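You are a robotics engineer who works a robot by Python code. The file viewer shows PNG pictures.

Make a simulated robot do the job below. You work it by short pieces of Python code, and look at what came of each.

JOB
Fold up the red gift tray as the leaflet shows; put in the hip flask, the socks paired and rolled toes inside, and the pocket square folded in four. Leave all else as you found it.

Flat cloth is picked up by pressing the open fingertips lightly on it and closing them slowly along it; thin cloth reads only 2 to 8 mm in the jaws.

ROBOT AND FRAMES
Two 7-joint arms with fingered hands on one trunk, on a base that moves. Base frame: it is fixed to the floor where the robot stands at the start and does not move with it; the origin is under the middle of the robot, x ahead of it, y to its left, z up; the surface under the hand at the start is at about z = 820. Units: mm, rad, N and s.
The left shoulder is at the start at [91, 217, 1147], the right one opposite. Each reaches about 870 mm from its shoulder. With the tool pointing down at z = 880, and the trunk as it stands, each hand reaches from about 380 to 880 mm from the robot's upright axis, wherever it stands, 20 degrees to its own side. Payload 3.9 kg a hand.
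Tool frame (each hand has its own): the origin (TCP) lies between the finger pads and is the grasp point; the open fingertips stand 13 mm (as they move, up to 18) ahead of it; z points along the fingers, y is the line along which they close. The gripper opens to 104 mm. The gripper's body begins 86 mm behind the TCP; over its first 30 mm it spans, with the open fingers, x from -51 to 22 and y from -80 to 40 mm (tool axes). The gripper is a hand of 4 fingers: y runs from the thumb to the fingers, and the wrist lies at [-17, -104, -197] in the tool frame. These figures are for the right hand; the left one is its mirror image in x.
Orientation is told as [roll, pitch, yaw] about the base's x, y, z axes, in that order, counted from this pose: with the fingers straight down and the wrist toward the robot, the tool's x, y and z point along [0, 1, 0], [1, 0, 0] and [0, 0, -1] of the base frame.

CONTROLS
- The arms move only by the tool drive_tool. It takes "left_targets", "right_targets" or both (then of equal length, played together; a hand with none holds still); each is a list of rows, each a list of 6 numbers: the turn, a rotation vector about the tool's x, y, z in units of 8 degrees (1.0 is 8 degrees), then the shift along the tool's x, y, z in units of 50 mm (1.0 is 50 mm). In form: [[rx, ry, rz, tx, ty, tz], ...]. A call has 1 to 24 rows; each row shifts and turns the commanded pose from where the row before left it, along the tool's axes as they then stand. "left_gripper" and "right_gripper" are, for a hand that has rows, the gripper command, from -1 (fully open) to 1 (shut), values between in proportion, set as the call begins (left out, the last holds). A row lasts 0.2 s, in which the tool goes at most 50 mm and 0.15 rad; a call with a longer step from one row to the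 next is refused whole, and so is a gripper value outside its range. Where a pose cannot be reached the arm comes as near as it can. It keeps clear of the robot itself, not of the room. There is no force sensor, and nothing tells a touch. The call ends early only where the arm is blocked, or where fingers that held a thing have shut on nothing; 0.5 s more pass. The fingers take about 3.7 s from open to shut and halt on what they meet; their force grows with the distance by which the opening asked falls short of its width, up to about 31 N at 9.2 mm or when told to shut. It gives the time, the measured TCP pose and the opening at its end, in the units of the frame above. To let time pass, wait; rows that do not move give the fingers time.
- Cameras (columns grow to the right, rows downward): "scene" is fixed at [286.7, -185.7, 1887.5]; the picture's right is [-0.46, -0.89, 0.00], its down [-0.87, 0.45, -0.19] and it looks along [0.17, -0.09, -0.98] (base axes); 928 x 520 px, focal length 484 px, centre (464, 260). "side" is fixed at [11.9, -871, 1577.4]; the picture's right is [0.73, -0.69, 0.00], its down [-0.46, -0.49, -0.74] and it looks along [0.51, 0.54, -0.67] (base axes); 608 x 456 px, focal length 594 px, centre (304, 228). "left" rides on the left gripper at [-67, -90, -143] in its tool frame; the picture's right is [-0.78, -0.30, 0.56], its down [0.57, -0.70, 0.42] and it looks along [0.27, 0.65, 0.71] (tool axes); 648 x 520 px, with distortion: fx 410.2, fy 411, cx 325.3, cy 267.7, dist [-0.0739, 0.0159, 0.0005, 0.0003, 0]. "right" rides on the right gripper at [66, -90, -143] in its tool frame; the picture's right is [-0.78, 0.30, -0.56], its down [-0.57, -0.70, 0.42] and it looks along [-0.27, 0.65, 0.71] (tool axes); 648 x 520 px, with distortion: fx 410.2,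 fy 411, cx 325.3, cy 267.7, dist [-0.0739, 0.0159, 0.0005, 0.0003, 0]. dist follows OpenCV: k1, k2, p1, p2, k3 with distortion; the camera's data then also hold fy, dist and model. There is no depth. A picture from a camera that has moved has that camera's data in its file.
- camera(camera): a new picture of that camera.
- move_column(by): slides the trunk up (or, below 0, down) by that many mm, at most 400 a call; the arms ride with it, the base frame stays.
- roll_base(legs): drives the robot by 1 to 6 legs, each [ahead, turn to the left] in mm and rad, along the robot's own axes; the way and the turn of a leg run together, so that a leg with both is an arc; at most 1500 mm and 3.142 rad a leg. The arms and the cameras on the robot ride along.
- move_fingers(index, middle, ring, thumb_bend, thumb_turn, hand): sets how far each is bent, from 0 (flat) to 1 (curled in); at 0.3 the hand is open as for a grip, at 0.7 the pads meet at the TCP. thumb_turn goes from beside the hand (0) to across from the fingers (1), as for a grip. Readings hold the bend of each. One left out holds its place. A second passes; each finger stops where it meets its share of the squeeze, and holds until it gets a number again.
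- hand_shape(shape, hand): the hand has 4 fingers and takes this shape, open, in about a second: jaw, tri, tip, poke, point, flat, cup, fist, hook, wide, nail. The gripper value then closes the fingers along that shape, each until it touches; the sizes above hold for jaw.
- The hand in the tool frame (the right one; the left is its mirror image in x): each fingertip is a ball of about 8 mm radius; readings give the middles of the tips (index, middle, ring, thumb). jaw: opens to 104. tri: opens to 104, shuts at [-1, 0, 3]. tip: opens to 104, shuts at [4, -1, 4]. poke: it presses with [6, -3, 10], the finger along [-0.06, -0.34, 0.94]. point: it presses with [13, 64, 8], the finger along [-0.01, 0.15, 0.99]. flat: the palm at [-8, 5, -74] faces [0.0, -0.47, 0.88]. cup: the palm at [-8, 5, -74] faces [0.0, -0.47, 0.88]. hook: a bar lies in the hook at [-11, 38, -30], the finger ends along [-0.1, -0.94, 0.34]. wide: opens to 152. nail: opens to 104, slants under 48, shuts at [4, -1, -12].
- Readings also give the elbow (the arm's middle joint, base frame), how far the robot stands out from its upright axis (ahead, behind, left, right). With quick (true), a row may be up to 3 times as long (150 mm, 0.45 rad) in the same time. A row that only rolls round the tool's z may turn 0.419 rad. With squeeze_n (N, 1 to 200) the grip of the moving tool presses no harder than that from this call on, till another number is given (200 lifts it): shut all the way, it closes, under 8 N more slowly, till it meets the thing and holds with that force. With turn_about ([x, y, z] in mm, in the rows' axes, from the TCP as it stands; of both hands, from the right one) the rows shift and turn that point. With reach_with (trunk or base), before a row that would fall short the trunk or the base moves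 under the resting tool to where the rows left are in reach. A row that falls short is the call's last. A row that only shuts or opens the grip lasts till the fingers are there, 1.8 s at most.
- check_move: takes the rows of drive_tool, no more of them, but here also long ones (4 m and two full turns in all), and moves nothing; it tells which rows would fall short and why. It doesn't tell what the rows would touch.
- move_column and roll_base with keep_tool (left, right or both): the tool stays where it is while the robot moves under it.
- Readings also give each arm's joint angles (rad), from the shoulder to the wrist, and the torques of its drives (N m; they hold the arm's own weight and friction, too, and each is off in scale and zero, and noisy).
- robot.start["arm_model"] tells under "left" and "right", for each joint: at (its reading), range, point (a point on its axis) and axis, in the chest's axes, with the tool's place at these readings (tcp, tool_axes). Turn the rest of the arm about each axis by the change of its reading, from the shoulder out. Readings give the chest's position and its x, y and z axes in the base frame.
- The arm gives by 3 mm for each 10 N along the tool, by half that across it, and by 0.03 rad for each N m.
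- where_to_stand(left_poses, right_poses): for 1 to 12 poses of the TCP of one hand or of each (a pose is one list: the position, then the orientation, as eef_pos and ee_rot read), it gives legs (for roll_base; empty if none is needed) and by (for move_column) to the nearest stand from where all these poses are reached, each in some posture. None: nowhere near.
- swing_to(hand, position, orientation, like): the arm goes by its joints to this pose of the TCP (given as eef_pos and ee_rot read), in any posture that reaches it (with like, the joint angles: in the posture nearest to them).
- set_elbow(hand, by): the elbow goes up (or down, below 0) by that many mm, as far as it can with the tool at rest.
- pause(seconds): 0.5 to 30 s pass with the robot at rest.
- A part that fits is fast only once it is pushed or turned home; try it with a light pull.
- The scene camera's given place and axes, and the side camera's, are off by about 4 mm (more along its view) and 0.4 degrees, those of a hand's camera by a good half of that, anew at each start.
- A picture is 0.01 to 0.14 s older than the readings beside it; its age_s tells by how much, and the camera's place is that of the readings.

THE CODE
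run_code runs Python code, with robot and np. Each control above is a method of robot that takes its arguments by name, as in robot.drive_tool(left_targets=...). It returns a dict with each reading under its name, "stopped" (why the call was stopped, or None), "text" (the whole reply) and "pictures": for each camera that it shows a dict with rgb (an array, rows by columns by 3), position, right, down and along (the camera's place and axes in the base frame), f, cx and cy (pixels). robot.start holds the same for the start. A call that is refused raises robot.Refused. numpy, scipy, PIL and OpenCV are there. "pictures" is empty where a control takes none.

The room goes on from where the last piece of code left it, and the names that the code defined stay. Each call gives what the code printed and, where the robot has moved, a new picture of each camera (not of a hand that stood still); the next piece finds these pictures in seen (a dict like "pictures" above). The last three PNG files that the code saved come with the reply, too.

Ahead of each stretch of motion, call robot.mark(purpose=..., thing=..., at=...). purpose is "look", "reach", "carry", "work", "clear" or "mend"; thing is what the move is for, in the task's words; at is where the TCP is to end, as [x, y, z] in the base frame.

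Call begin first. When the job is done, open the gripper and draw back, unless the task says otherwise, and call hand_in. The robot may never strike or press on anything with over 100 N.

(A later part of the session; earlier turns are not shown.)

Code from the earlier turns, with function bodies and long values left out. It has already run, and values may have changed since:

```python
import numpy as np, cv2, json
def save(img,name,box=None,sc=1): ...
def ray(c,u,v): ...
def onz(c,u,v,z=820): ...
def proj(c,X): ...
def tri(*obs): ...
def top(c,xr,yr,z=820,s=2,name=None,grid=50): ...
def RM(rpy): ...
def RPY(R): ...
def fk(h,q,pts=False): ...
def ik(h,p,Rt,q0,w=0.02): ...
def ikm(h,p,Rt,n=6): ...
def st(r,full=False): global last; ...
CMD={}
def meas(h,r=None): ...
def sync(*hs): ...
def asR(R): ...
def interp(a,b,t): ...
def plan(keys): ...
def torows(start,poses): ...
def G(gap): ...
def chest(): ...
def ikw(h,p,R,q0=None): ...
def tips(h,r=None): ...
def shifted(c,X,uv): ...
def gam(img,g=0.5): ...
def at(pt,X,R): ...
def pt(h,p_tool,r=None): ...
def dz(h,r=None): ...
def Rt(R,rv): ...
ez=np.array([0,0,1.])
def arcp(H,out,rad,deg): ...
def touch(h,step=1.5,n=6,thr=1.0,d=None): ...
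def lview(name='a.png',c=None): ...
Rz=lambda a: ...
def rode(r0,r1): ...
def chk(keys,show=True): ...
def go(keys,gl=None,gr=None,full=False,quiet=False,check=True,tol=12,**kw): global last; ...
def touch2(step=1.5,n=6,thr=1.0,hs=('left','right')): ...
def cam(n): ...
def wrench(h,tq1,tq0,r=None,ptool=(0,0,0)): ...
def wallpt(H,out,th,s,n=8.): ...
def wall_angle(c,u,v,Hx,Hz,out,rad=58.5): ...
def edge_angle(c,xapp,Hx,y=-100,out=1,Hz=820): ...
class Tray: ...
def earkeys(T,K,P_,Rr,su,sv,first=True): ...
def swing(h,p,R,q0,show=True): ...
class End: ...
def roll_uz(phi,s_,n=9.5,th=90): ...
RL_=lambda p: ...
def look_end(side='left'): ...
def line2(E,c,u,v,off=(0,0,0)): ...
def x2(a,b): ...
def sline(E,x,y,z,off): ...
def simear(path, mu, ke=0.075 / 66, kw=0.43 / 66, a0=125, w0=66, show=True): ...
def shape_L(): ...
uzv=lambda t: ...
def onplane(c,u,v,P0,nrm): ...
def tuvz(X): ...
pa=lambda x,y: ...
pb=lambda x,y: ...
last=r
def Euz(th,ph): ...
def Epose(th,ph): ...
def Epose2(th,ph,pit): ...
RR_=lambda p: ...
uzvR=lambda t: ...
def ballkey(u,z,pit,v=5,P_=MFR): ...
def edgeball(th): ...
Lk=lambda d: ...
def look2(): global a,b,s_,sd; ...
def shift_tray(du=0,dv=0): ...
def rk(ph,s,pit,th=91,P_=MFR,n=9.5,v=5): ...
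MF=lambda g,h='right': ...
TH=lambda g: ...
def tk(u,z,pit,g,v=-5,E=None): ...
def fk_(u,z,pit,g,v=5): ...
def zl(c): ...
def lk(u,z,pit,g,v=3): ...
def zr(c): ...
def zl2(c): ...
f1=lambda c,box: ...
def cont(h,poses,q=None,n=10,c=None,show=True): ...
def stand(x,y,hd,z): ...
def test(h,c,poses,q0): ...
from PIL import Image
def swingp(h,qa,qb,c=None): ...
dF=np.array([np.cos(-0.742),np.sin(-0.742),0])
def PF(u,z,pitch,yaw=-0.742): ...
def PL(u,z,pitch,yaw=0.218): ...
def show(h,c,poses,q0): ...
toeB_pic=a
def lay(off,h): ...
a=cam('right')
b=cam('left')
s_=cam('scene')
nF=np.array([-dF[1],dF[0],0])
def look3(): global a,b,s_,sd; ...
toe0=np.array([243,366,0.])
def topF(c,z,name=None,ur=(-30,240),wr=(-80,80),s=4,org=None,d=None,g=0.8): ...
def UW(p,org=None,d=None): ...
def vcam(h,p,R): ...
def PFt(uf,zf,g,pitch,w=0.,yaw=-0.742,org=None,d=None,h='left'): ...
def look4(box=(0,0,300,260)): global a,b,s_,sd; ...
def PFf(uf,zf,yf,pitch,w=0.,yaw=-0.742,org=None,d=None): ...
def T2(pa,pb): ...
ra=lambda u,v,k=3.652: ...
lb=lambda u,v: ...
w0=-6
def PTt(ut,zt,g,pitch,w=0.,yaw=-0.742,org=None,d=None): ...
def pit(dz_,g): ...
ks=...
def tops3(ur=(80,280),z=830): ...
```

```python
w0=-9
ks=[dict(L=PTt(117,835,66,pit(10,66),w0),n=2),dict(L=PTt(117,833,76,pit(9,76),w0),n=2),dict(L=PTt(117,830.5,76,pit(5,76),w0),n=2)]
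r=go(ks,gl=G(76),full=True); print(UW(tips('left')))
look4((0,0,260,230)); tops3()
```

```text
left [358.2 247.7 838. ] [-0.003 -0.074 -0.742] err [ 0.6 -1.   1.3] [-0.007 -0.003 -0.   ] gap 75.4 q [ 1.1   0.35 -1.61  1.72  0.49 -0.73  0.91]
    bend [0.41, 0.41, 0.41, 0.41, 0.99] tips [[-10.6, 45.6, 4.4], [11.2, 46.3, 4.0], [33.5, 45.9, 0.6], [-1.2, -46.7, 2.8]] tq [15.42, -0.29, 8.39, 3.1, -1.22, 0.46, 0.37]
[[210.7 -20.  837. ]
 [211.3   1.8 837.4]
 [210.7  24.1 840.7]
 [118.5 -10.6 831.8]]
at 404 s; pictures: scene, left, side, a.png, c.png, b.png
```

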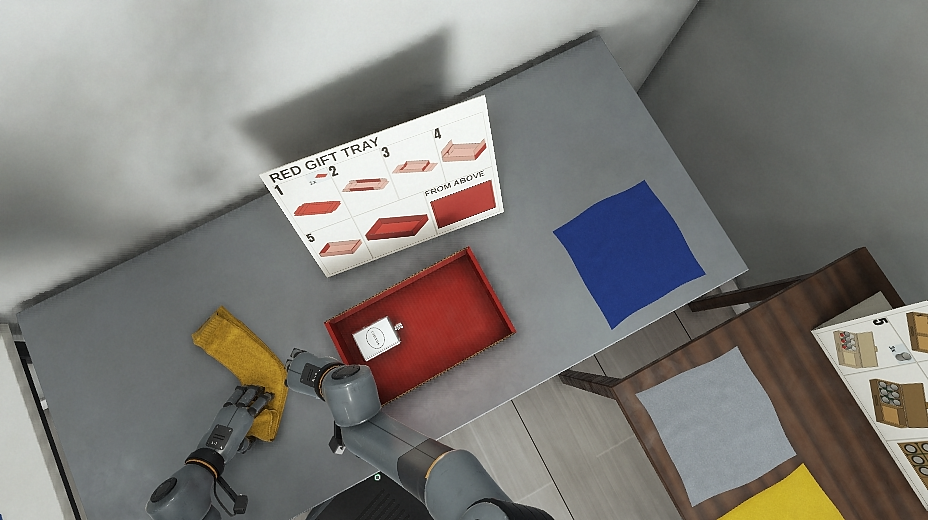

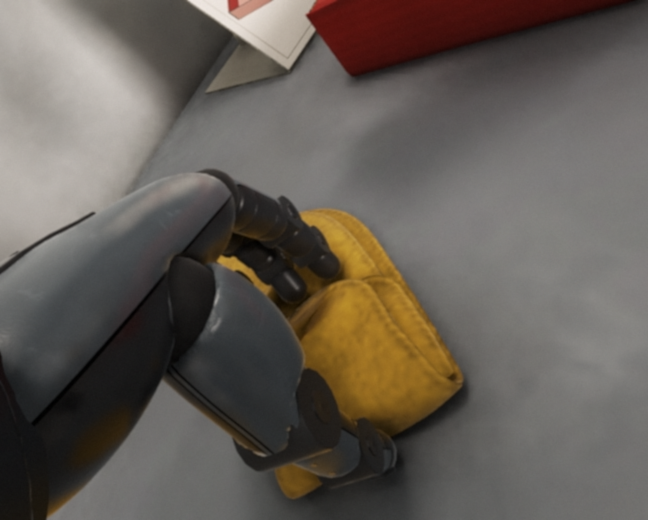

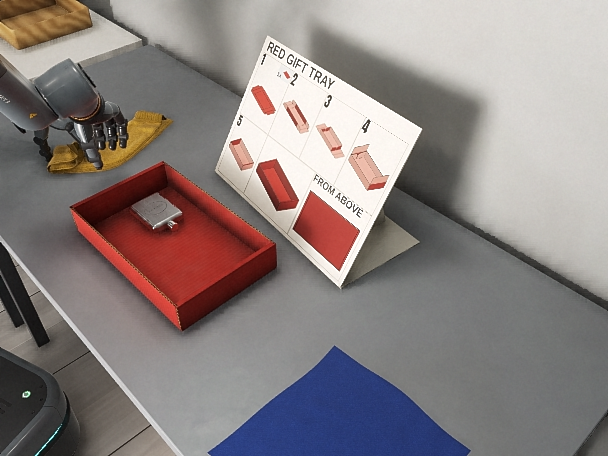

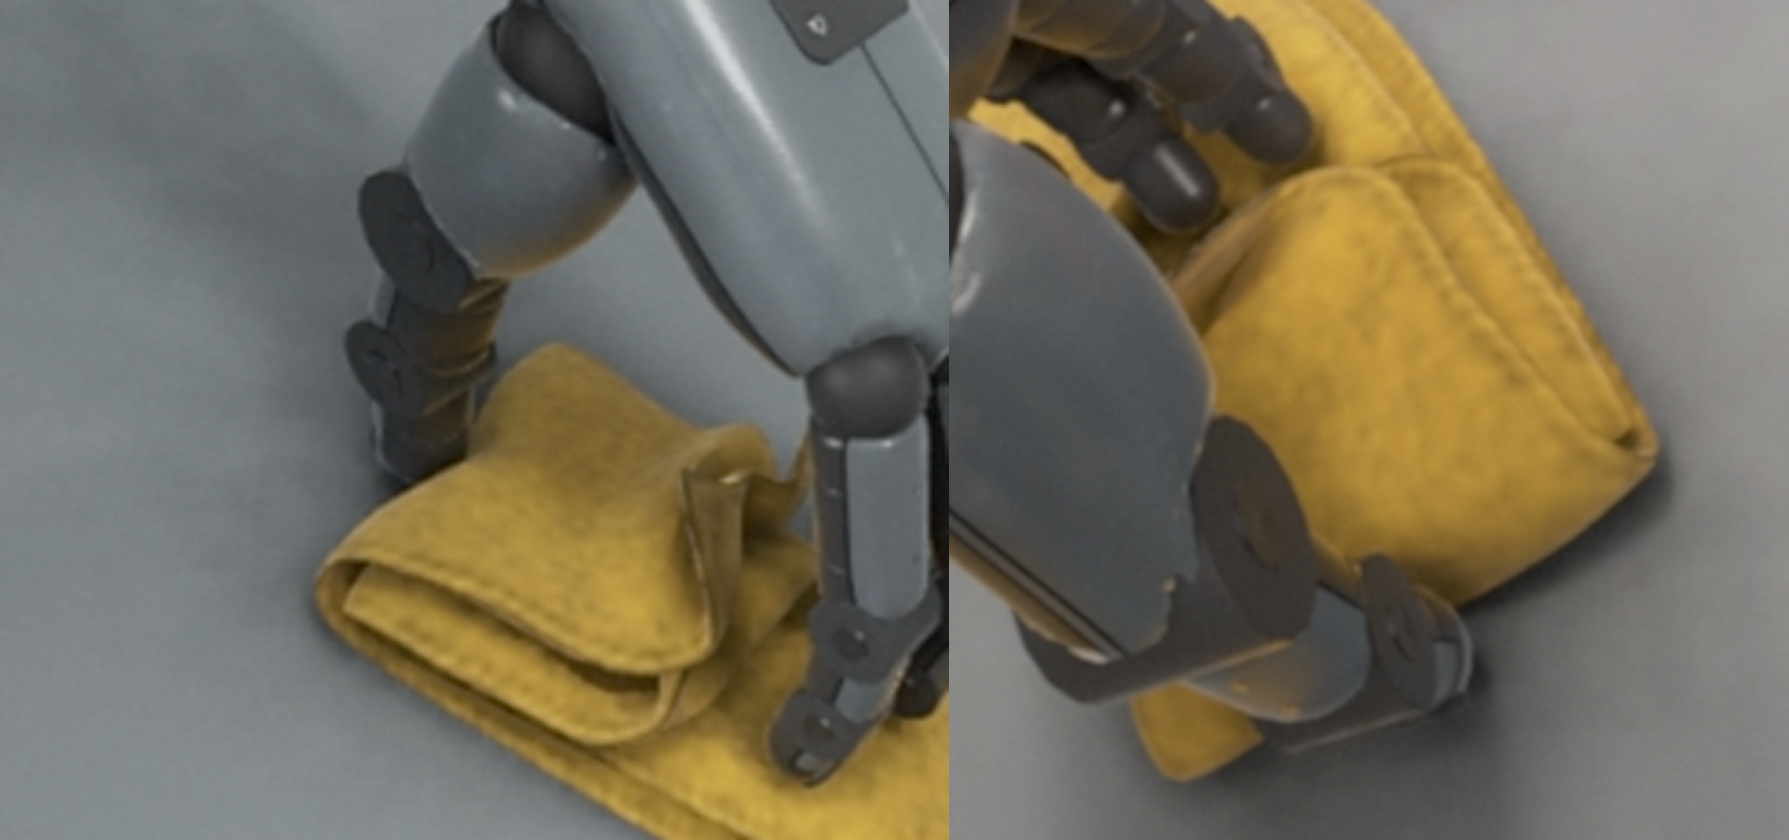

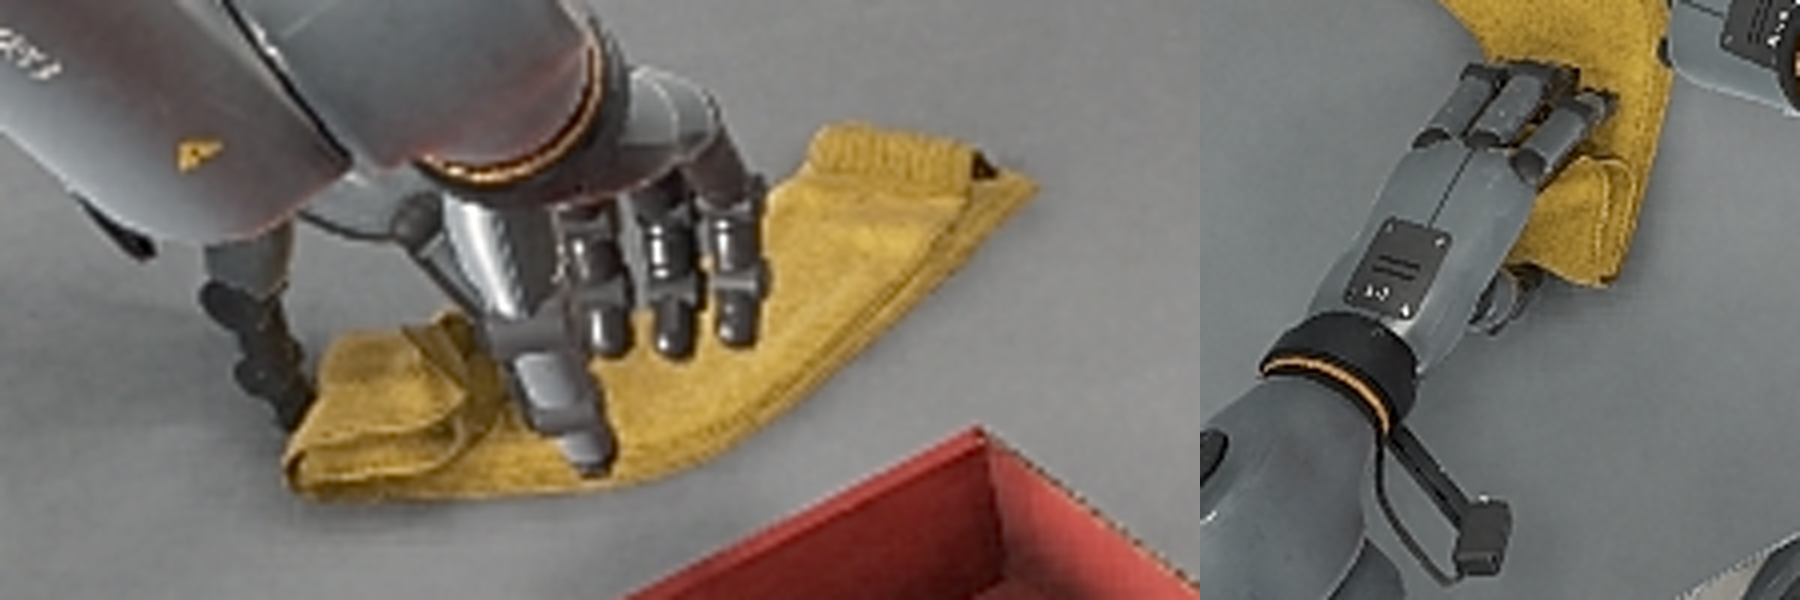

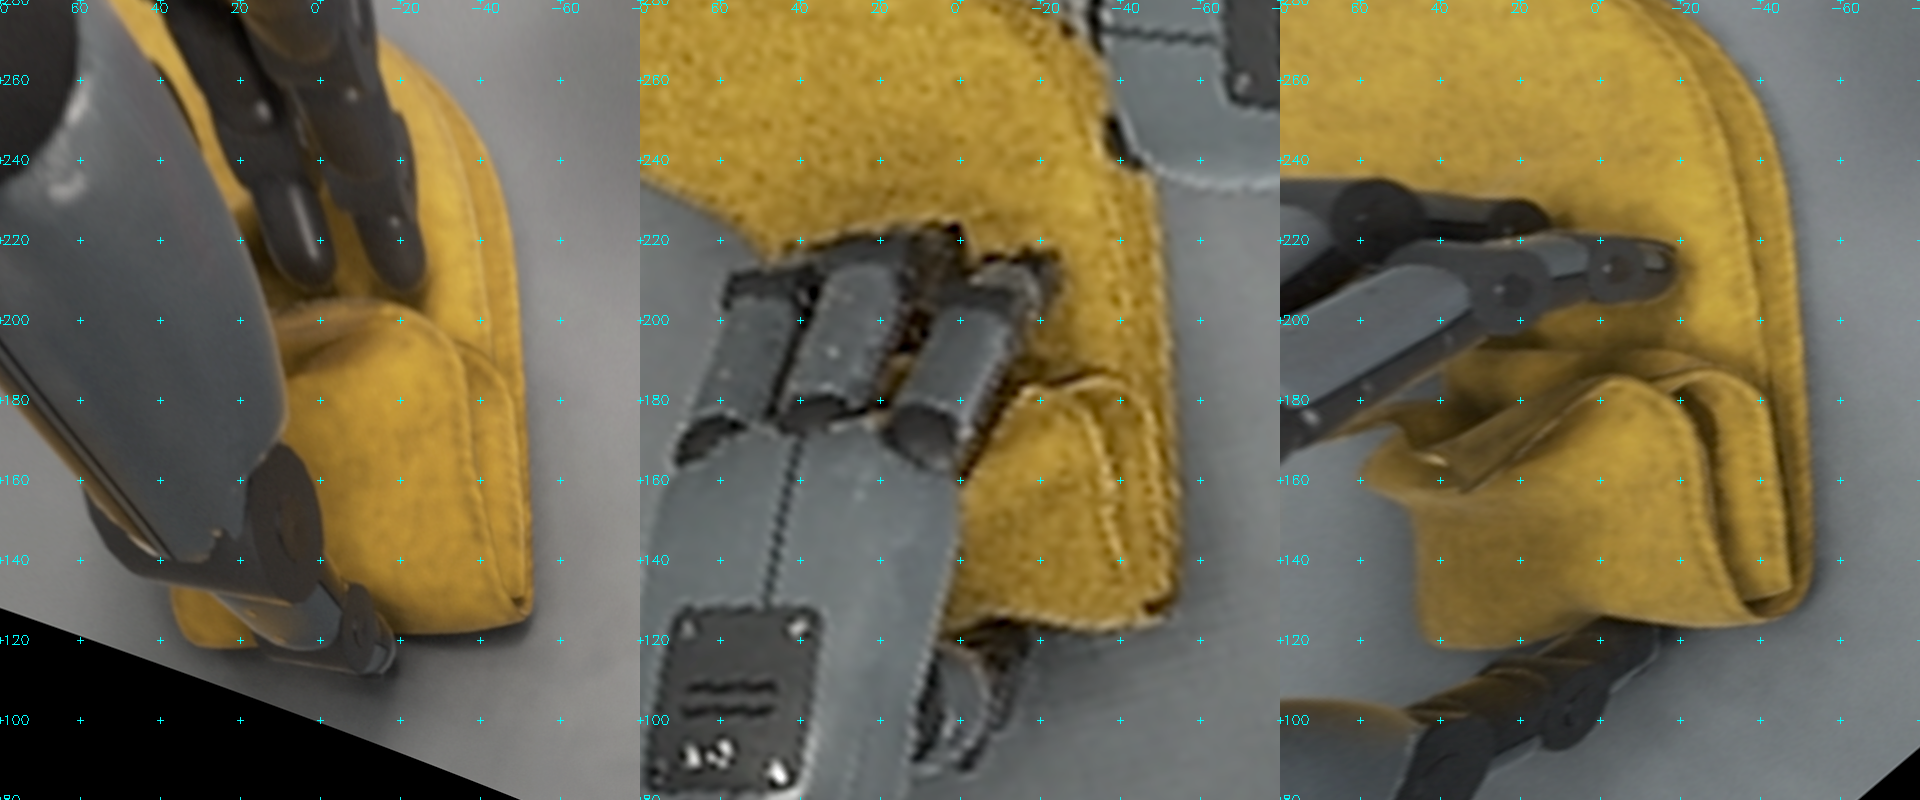

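```python
w0=-7
ks=[dict(L=PFt(208,850,74,0.14,w0),n=2)]
r=go(ks,quiet=True)
ks=[dict(L=PFt(207,848,56,0.12,w0),n=3),dict(L=PFt(205,840,42,0.06,w0),n=3)]
r=go(ks,gl=G(42),full=True); print(UW(tips('left')))
look4((0,0,260,230))
```

```text
left [369.3 239.8 847.3] [ 0.     0.061 -0.744] err [ 0.3 -1.2  1.4] [ 0.001  0.001 -0.002] gap 41.8 q [ 1.24  0.27 -1.62  1.63  0.77 -0.8   0.82]
    bend [0.54, 0.54, 0.53, 0.54, 1.0] tips [[-8.8, 28.9, 4.4], [10.8, 28.5, 3.4], [31.2, 29.3, 1.4], [0.4, -28.8, 3.4]] tq [16.23, 1.05, 8.67, 1.88, -1.16, 0.4, 0.32]
[[206.9 -16.5 841.1]
 [206.7   3.1 842.2]
 [207.6  23.5 844.1]
 [149.5  -7.2 845.7]]
at 407 s; pictures: scene, left, side, a.png, c.png
```

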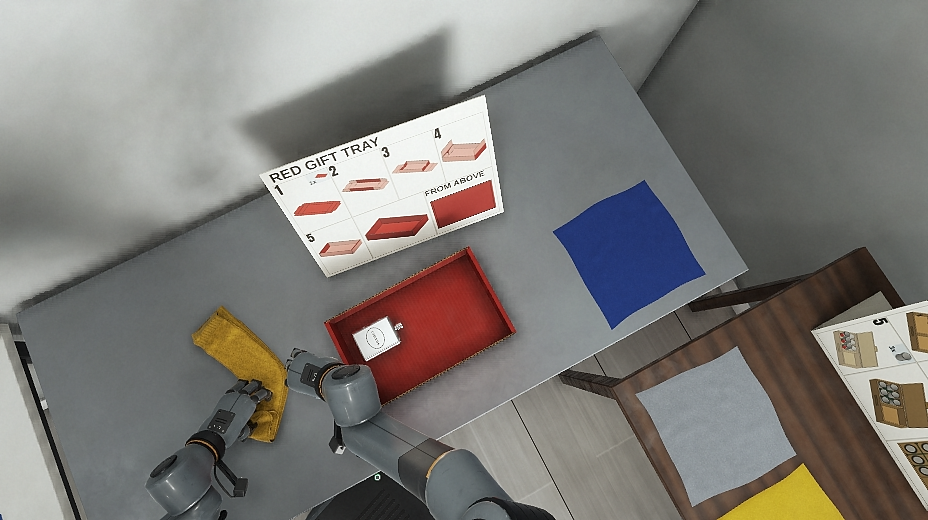

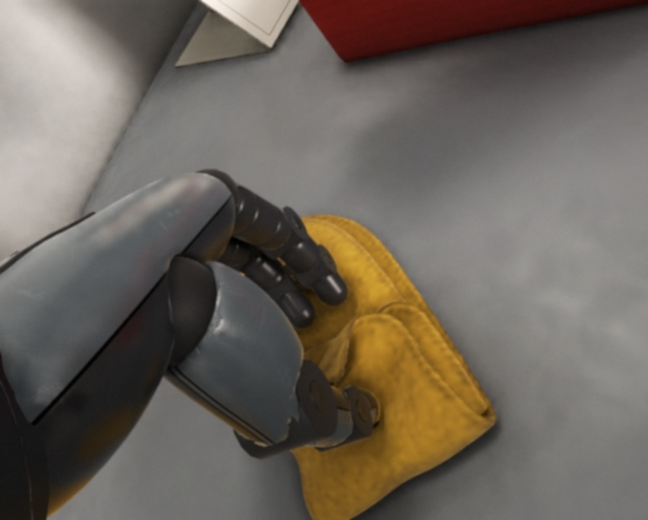

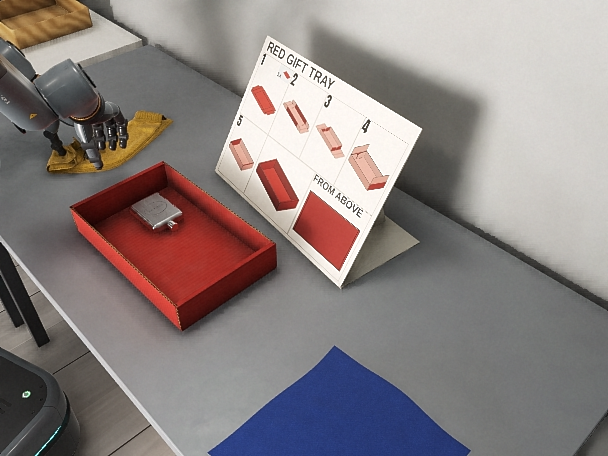

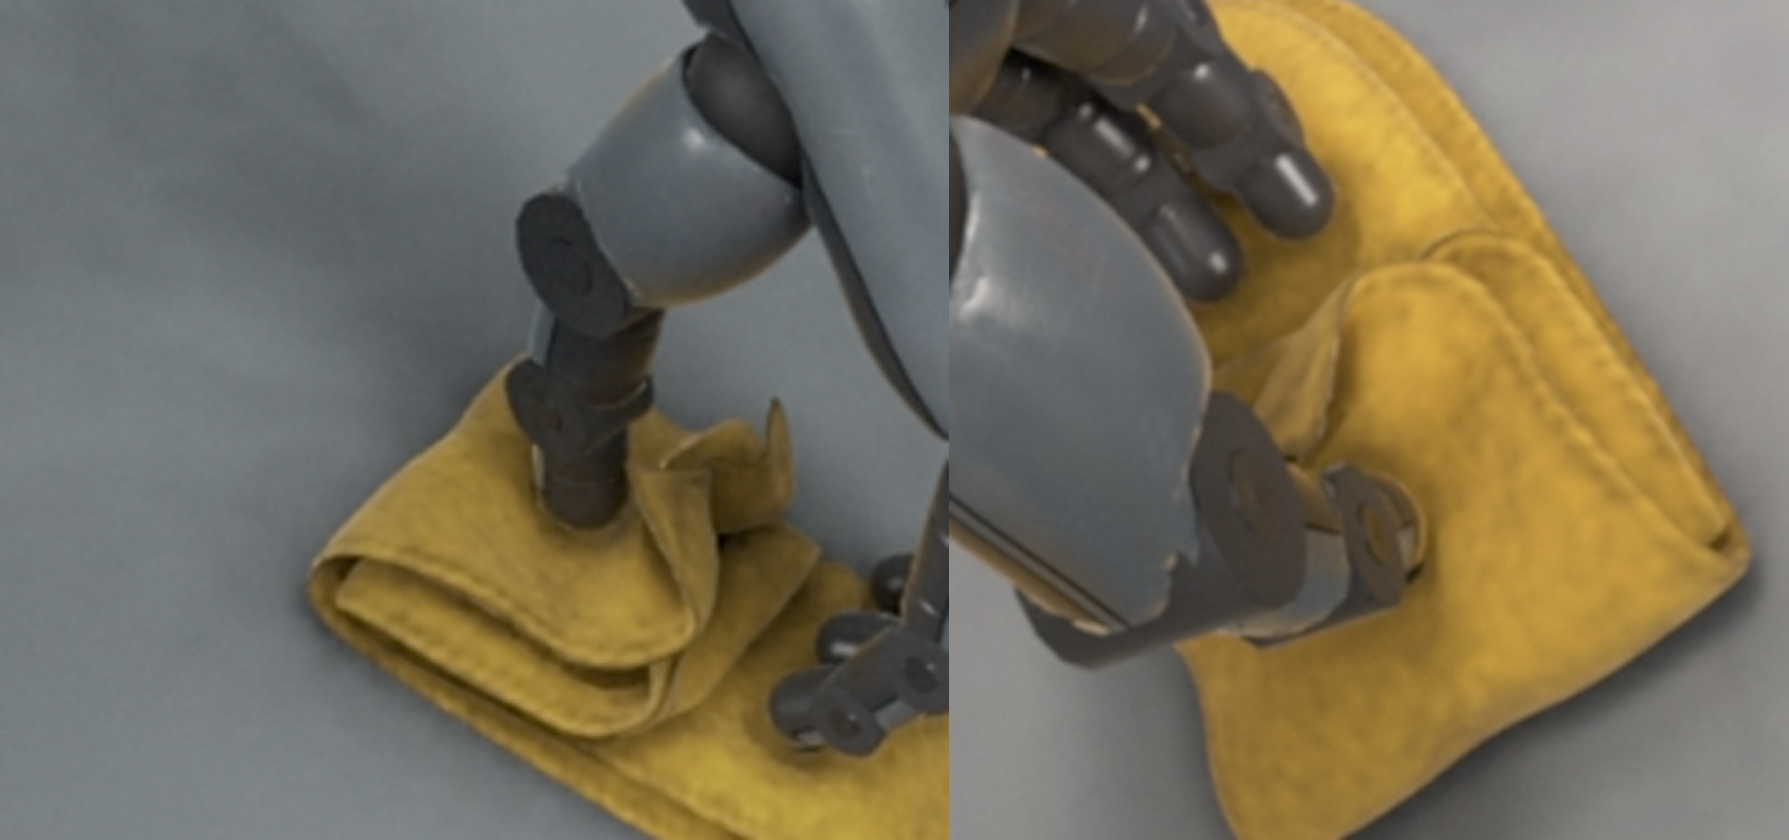

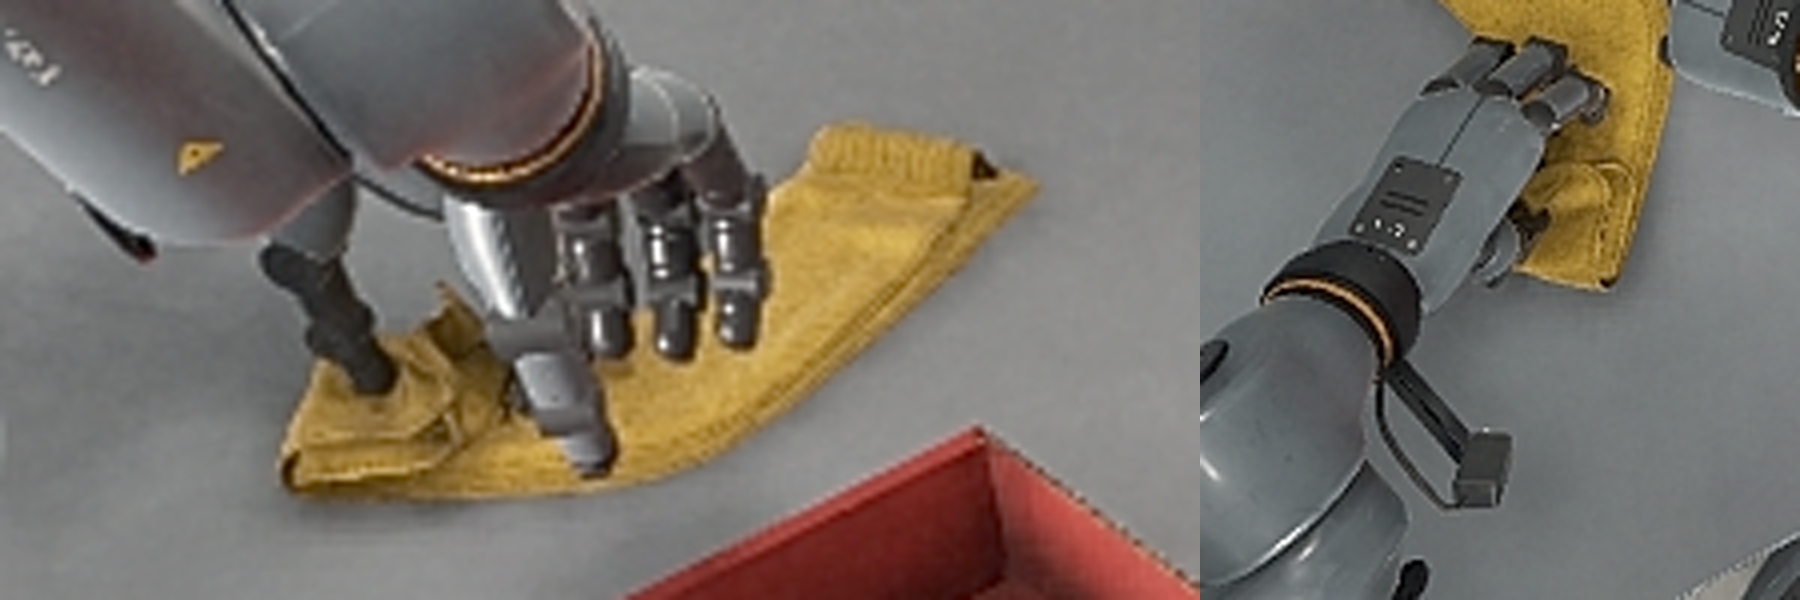

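```python
ims=[cam('right')['rgb'].astype(float) for i in range(4)]; m=np.mean(ims,0)
cr=m[95:215,140:250]; cr=(255*np.clip(cr/200,0,1)**0.8).astype(np.uint8)
cr=cv2.resize(cr,None,fx=9,fy=9,interpolation=cv2.INTER_LANCZOS4); cr=cv2.addWeighted(cr,2.0,cv2.GaussianBlur(cr,(0,0),12),-1.0,0)
Image.fromarray(cr).save('a.png')
ims=[cam('left')['rgb'].astype(float) for i in range(4)]; m=np.mean(ims,0)
cr=m[280:420,290:430]; cr=(255*np.clip(cr/220,0,1)**0.9).astype(np.uint8)
cr=cv2.resize(cr,None,fx=7,fy=7,interpolation=cv2.INTER_LANCZOS4); cr=cv2.addWeighted(cr,2.0,cv2.GaussianBlur(cr,(0,0),10),-1.0,0)
Image.fromarray(cr).save('b.png')
```

```text
at 407 s; pictures: a.png, b.png
```

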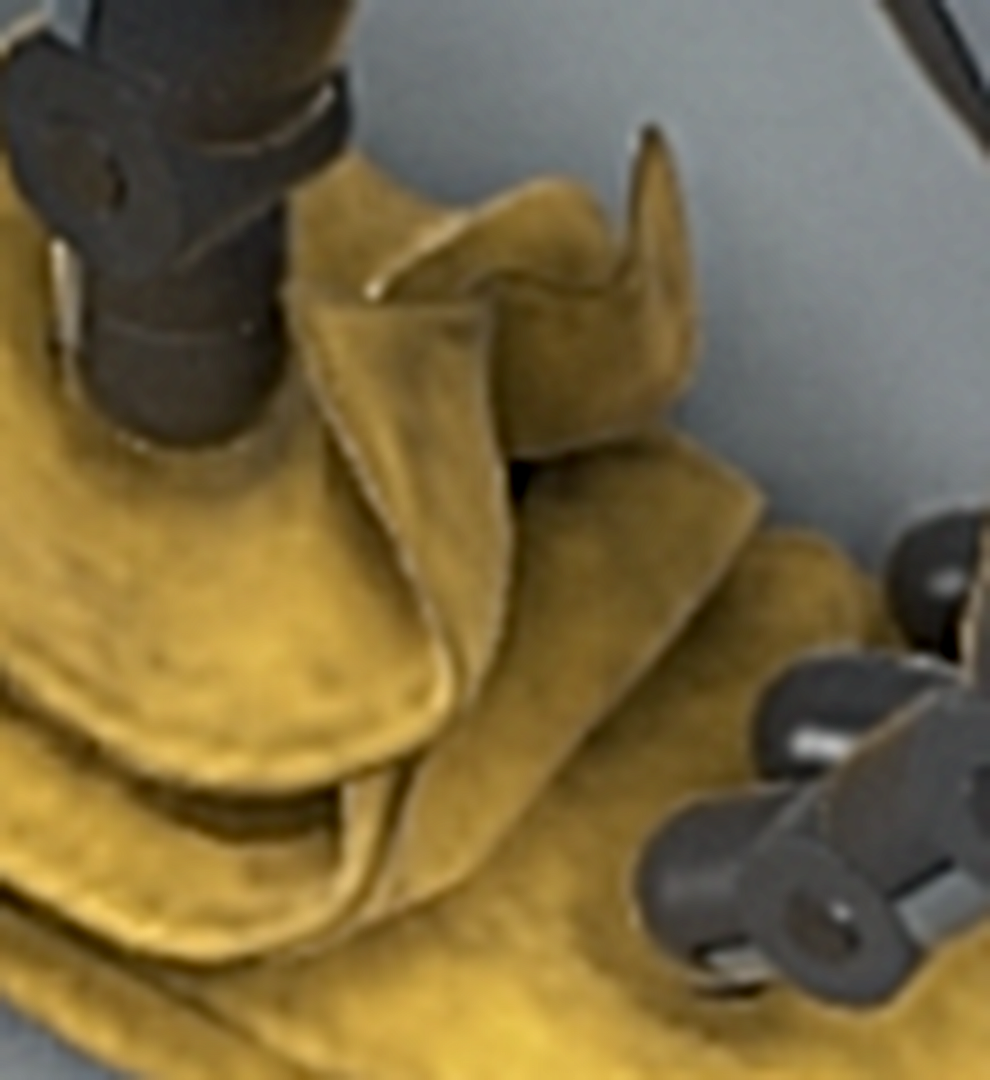

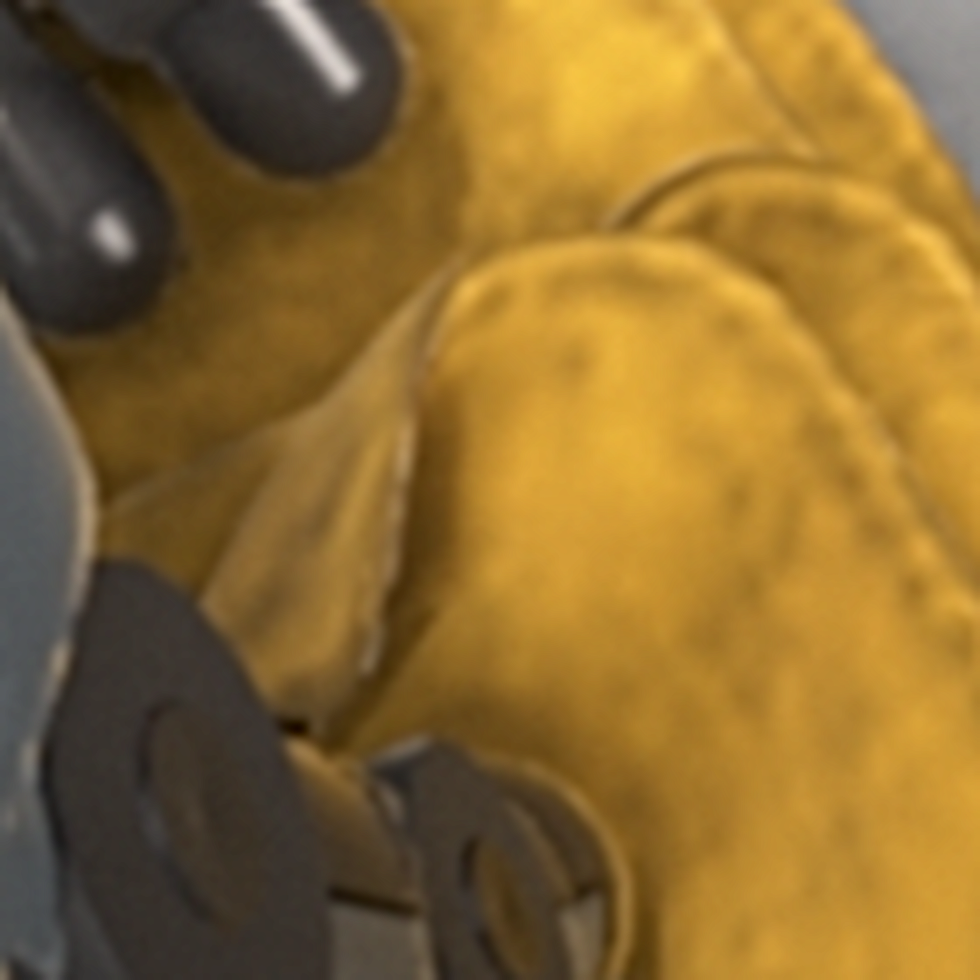

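```python
w0=-9
ks=[dict(L=PFt(205,841,53,0.13,w0),n=2),dict(L=PFt(205,839,70,0.11,w0),n=3),dict(L=PFt(205,837,76,0.04,w0),n=1),dict(L=PTt(113,830,76,pit(4.5,76),w0),n=2)]
r=go(ks,gl=G(76),full=True); print(UW(tips('left')))
ks=[dict(L=PTt(115,830,36,pit(4.5,36),w0),n=7)]
r=go(ks,gl=G(36),full=True); print(UW(tips('left')))
look4((0,0,260,230))
```

```text
left [354.9 250.8 837.6] [ 0.004 -0.065 -0.742] err [ 0.2 -0.6  1.7] [ 0.001 -0.005  0.   ] gap 76.0 q [ 1.13  0.36 -1.64  1.73  0.49 -0.72  0.94]
    bend [0.41, 0.41, 0.41, 0.4, 0.99] tips [[-10.3, 44.7, 3.8], [10.5, 46.2, 4.0], [33.7, 46.2, 1.0], [0.0, -46.8, 2.3]] tq [16.02, -0.41, 8.27, 2.55, -0.97, 0.38, 0.25]
[[205.2 -19.6 836.7]
 [206.7   1.2 836.7]
 [206.5  24.4 839.7]
 [113.8  -9.3 832.3]]
left [341.8 262.8 837.8] [ 0.    -0.112 -0.74 ] err [ 0.6 -0.9  1.9] [-0.001 -0.002  0.002] gap 18.9 q [ 1.06  0.44 -1.63  1.8   0.38 -0.71  0.97]
    bend [0.65, 0.64, 0.67, 0.63, 1.0] tips [[-8.0, 15.5, 3.6], [11.4, 16.8, 3.4], [29.9, 12.1, 0.0], [-1.1, -17.3, 4.0]] tq [15.65, -0.04, 7.99, 3.05, -0.96, 0.3, 0.31]
[[158.4 -17.3 836. ]
 [159.6   2.1 836.3]
 [154.5  20.6 839.2]
 [125.8 -10.4 831.9]]
at 411 s; pictures: scene, left, side, a.png, c.png
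```

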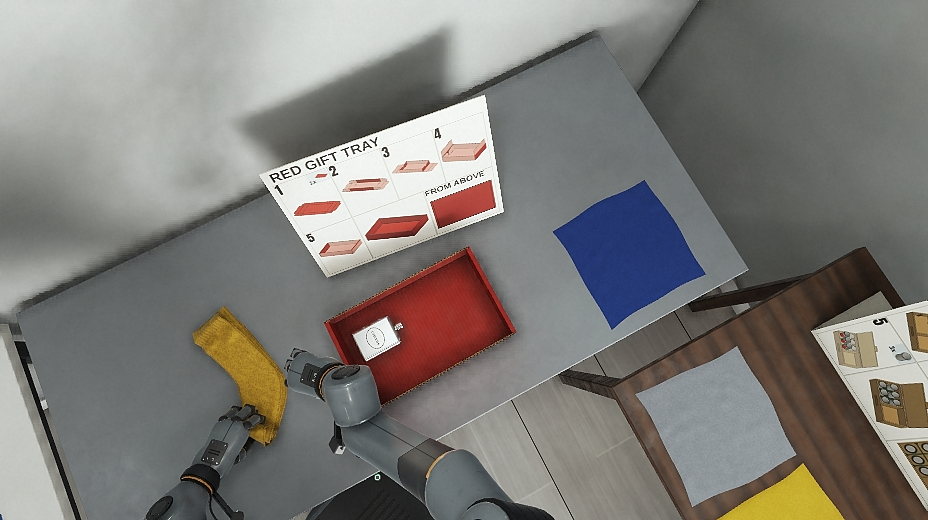

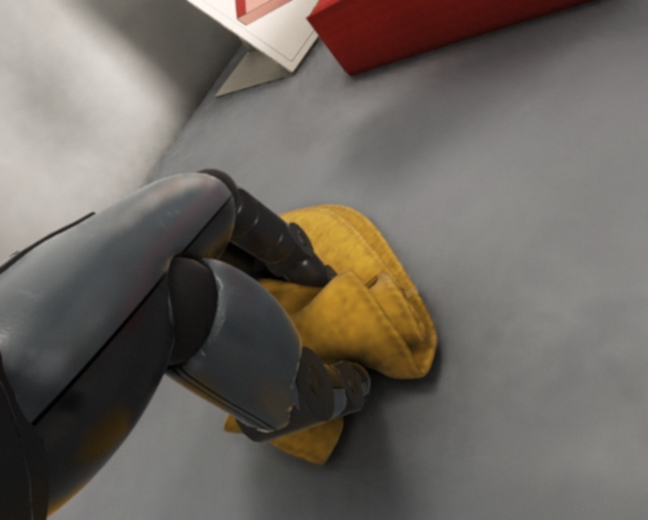

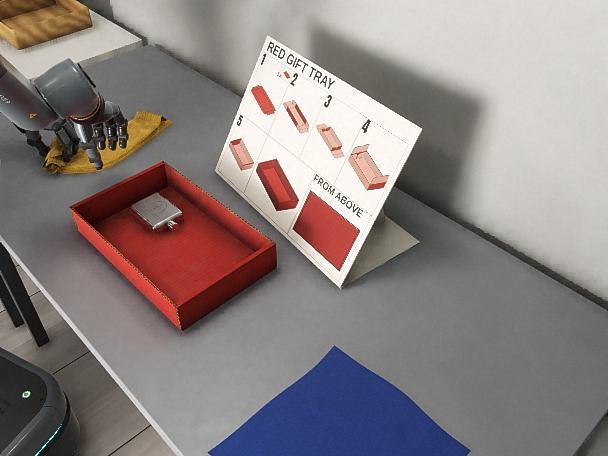

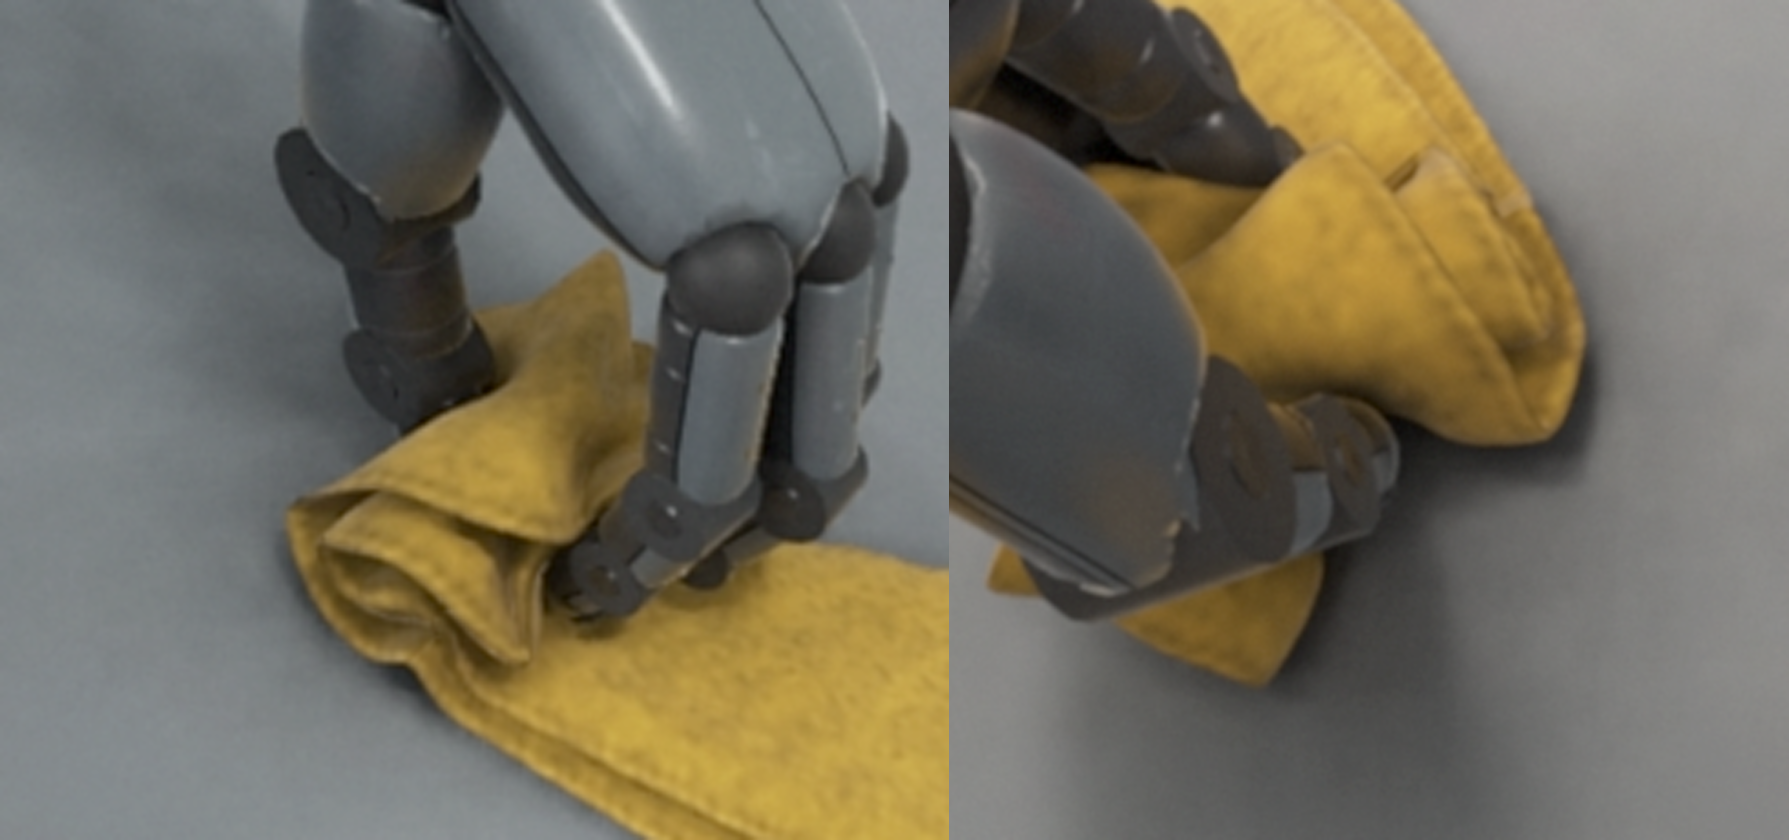

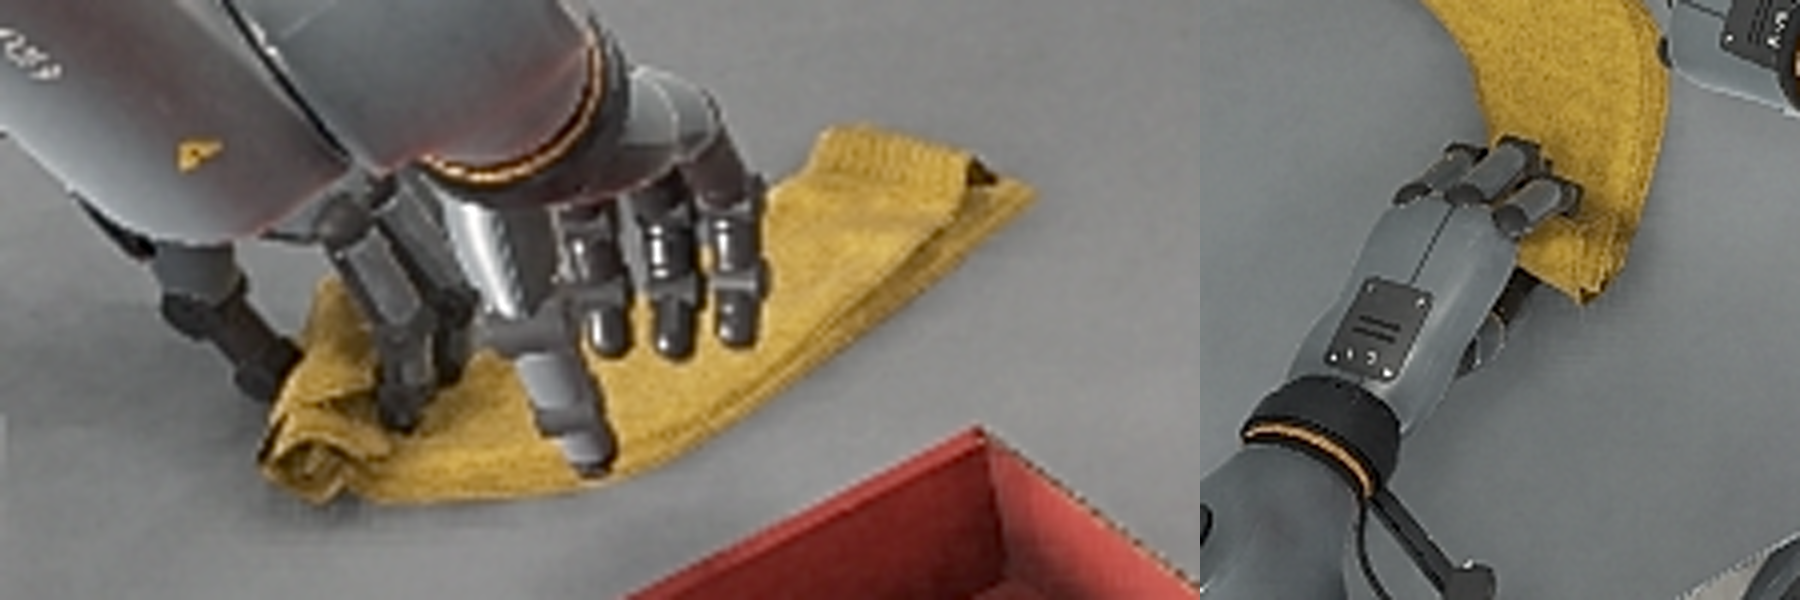

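```python
print('legs',onz(toeB_pic,78,465,0).round(0),onz(toeB_pic,52,415,0).round(0))
ks=[dict(L=PFf(163,842,16,0.3,w0),w=0.11),dict(L=PFf(178,846,16,0.85,w0),w=0.11),dict(L=PFf(200,846,16,0.85,w0),v=7)]
chk(ks)
hL=np.array([405,217,0.]); dG=np.array([np.cos(0.33),np.sin(0.33),0])
posesL=[CMD['left']]+[k['L'] for k in ks]+[PFf(230,838,35,-0.3,w0),PFf(10,850,16,0.4,0,yaw=-0.1,org=hL,d=dG),PFf(70,850,16,0.85,0,yaw=0.33,org=hL,d=dG),PFf(90,838,35,-0.3,0,yaw=0.33,org=hL,d=dG),PFf(150,850,20,0.85,0,yaw=0.33,org=hL,d=dG),PFf(170,838,35,-0.3,0,yaw=0.33,org=hL,d=dG),PFf(220,850,20,0.7,0,yaw=0.33,org=hL,d=dG)]
for s_1 in [(-20,280,-0.3,1228),(-30,285,-0.15,1228)]:
    print(s_1); show('left',stand(*s_1),posesL,last['left_joint angles']); show('right',stand(*s_1),[CMD['right']],last['right_joint angles'])
```

```text
legs [195. 592.   0.] [178. 715.   0.]
13 rows; left hand would fall short: row 9, 10, 11, 12, 13 (row 9: the arm would meet the robot's body; short by 5.0 mm and 0.105 rad; no clear posture reaches the last pose from here; it does with the tool turned by [-0.07, -0.436, -0.279] rad about the base axes; with reach_with the robot looks for a place from which the rows are in reach)
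left fingertips at the last pose, as now bent (base frame): [[379.0, 218.0, 848.0], [393.0, 231.0, 847.0], [405.0, 245.0, 853.0], [369.0, 237.0, 873.0]]
(-20, 280, -0.3, 1228)
    ([-0.03, 1.04, -1.06, 2.4, -0.23, -0.95, 1.04], 0.001, 0.11)
    ([-0.08, 0.4, -0.71, 2.32, 0.13, -1.66, 0.38], 0.001, 0.2)
    ([1.26, 0.85, -1.58, 2.02, 1.46, -1.34, 0.98], 0.0, 0.49)
    ([1.33, 0.8, -1.63, 1.93, 1.52, -1.3, 0.94], 0.0, 0.58)
    ([0.11, 1.0, -1.15, 2.22, -0.47, -0.8, 1.29], 0.0, 0.29)
    ([1.0, 0.97, -1.46, 2.22, 0.84, -1.38, 1.76], 0.0, 0.29)
    ([1.14, 1.0, -1.42, 1.84, 1.57, -1.24, 1.66], 0.0, 0.67)
    ([0.29, 0.45, -1.13, 1.86, -0.48, -1.78, 1.75], 0.001, 0.23)
    ([1.13, 0.94, -1.34, 1.56, 1.62, -1.31, 1.43], 0.0, 0.69)
    ([0.41, 0.58, -1.09, 1.79, -0.3, -1.65, 1.77], 0.0, 0.35)
    ([1.14, 0.9, -1.34, 1.41, 1.51, -1.3, 1.36], 0.0, 0.71)
    ([0.48, 1.1, -0.8, 2.36, 1.04, -1.0, 0.08], 0.001, 0.15)
(-30, 285, -0.15, 1228)
    ([0.17, 0.9, -1.16, 2.32, -0.1, -0.98, 0.91], 0.0, 0.2)
    ([0.62, 0.83, -1.23, 2.27, 0.56, -1.37, 0.91], 0.0, 0.24)
    ([1.37, 0.62, -1.63, 1.83, 1.54, -1.33, 0.88], 0.0, 0.68)
    ([1.41, 0.56, -1.65, 1.73, 1.59, -1.31, 0.83], 0.0, 0.69)
    ([0.25, 0.84, -1.22, 2.14, -0.33, -0.78, 1.12], 0.0, 0.38)
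    ([1.16, 0.76, -1.54, 2.06, 0.92, -1.33, 1.7], 0.0, 0.45)
    ([1.25, 0.74, -1.47, 1.62, 1.61, -1.27, 1.57], 0.0, 0.74)
    ([0.31, 0.26, -1.11, 1.7, -0.56, -1.67, 1.62], 0.003, 0.34)
    ([1.24, 0.64, -1.39, 1.29, 1.64, -1.36, 1.33], 0.0, 0.65)
    ([0.47, 0.36, -1.08, 1.61, -0.37, -1.56, 1.65], 0.001, 0.45)
    ([1.25, 0.58, -1.36, 1.1, 1.51, -1.34, 1.24], 0.0, 0.67)
    ([0.1, 1.05, -0.43, 2.42, 1.01, -1.12, -0.01], 0.001, 0.09)
at 411 s; pictures: scene, side
```

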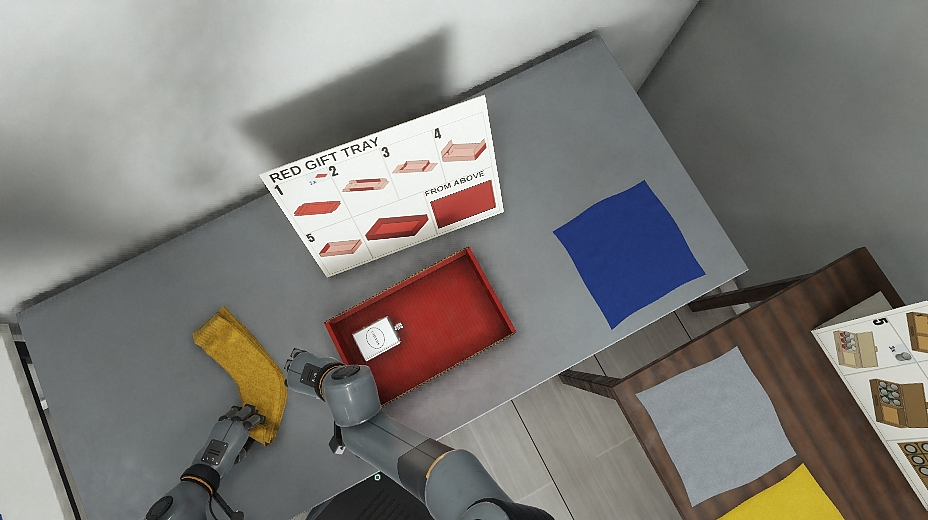

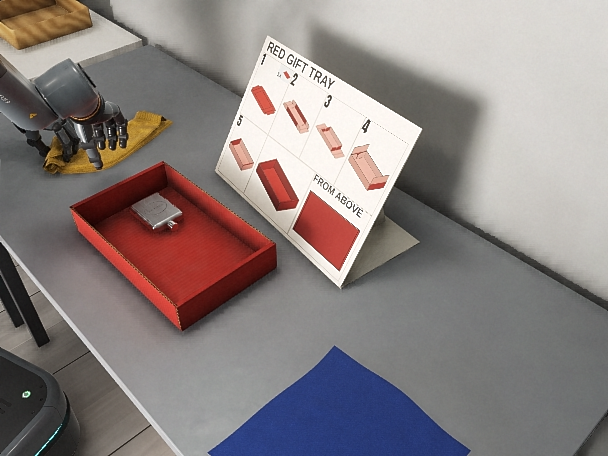

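```python
r=go([dict(L=PFf(162,842,16,0.2,w0),w=0.11)],full=True)
p_before=meas('left')[0]
r=robot.roll_base(legs=[[80,-0.5]],keep_tool='left'); st(r,True); sync(); print(meas('left')[0]-p_before, UW(tips('left')))
RwR=(np.array([440,15,950.]),RM([0,0,1.25]))
ks=[dict(L=PFf(168,845,16,0.5,w0),R=((370,-70,945),RM([0,0,0.7])),w=0.11),dict(L=PFf(178,846,16,0.85,w0),R=RwR,w=0.13),dict(L=PFf(200,846,16,0.85,w0),v=7)]
chk(ks)
```

```text
left [345.2 259.2 850.3] [ 0.002  0.199 -0.743] err [-0.2 -0.7  1. ] [ 0.001 -0.002 -0.001] gap 19.1 q [ 1.32  0.29 -1.64  1.69  0.94 -0.9   0.79]
    bend [0.65, 0.64, 0.68, 0.62, 1.0] tips [[-8.0, 15.5, 3.6], [11.1, 17.0, 2.6], [30.0, 10.4, 0.1], [-0.1, -18.6, 2.9]] tq [16.26, 1.52, 8.68, 1.57, -1.16, 0.3, 0.36]
left [345.7 258.7 850.2] [-0.002  0.201 -0.74 ] jaw gap 19.1 q [ 1.08  0.94 -1.7   2.3   0.5  -1.08  1.31]
    bend [0.65, 0.64, 0.68, 0.62, 1.0] tips [[-8.0, 15.5, 3.6], [11.1, 17.0, 2.6], [30.0, 10.4, 0.1], [-0.1, -18.6, 2.9]] tq [14.52, 2.13, 7.04, 3.4, -1.22, 0.13, 0.3] elb [326.9, 648.1, 1167.1]
right [ 286.1 -119.   930.5] [-0.005  0.     0.314] jaw gap 42.8 q [ 0.6   2.21 -1.42  2.46  0.83 -0.05  0.63]
    bend [0.53, 0.53, 0.53, 0.54, 1.0] tips [[9.8, 30.4, 4.6], [-10.9, 30.2, 4.2], [-31.4, 30.0, 1.3], [-0.4, -31.0, 3.2]] tq [3.63, 9.01, 4.35, -0.18, -0.47, 1.11, 0.0] elb [-62.2, -174.9, 1371.0]
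base [-36.1, 301.9, -0.154] chest [-36.0, 301.8, 1228.1] t 418.1
[ 0.5 -0.5 -0.1] [[162.7 -17.7 843.6]
 [164.3   1.4 844.2]
 [158.3  20.3 848. ]
 [129.4  -9.9 851.1]]
13 rows; ok
at 418 s; pictures: scene, right, left, side
```

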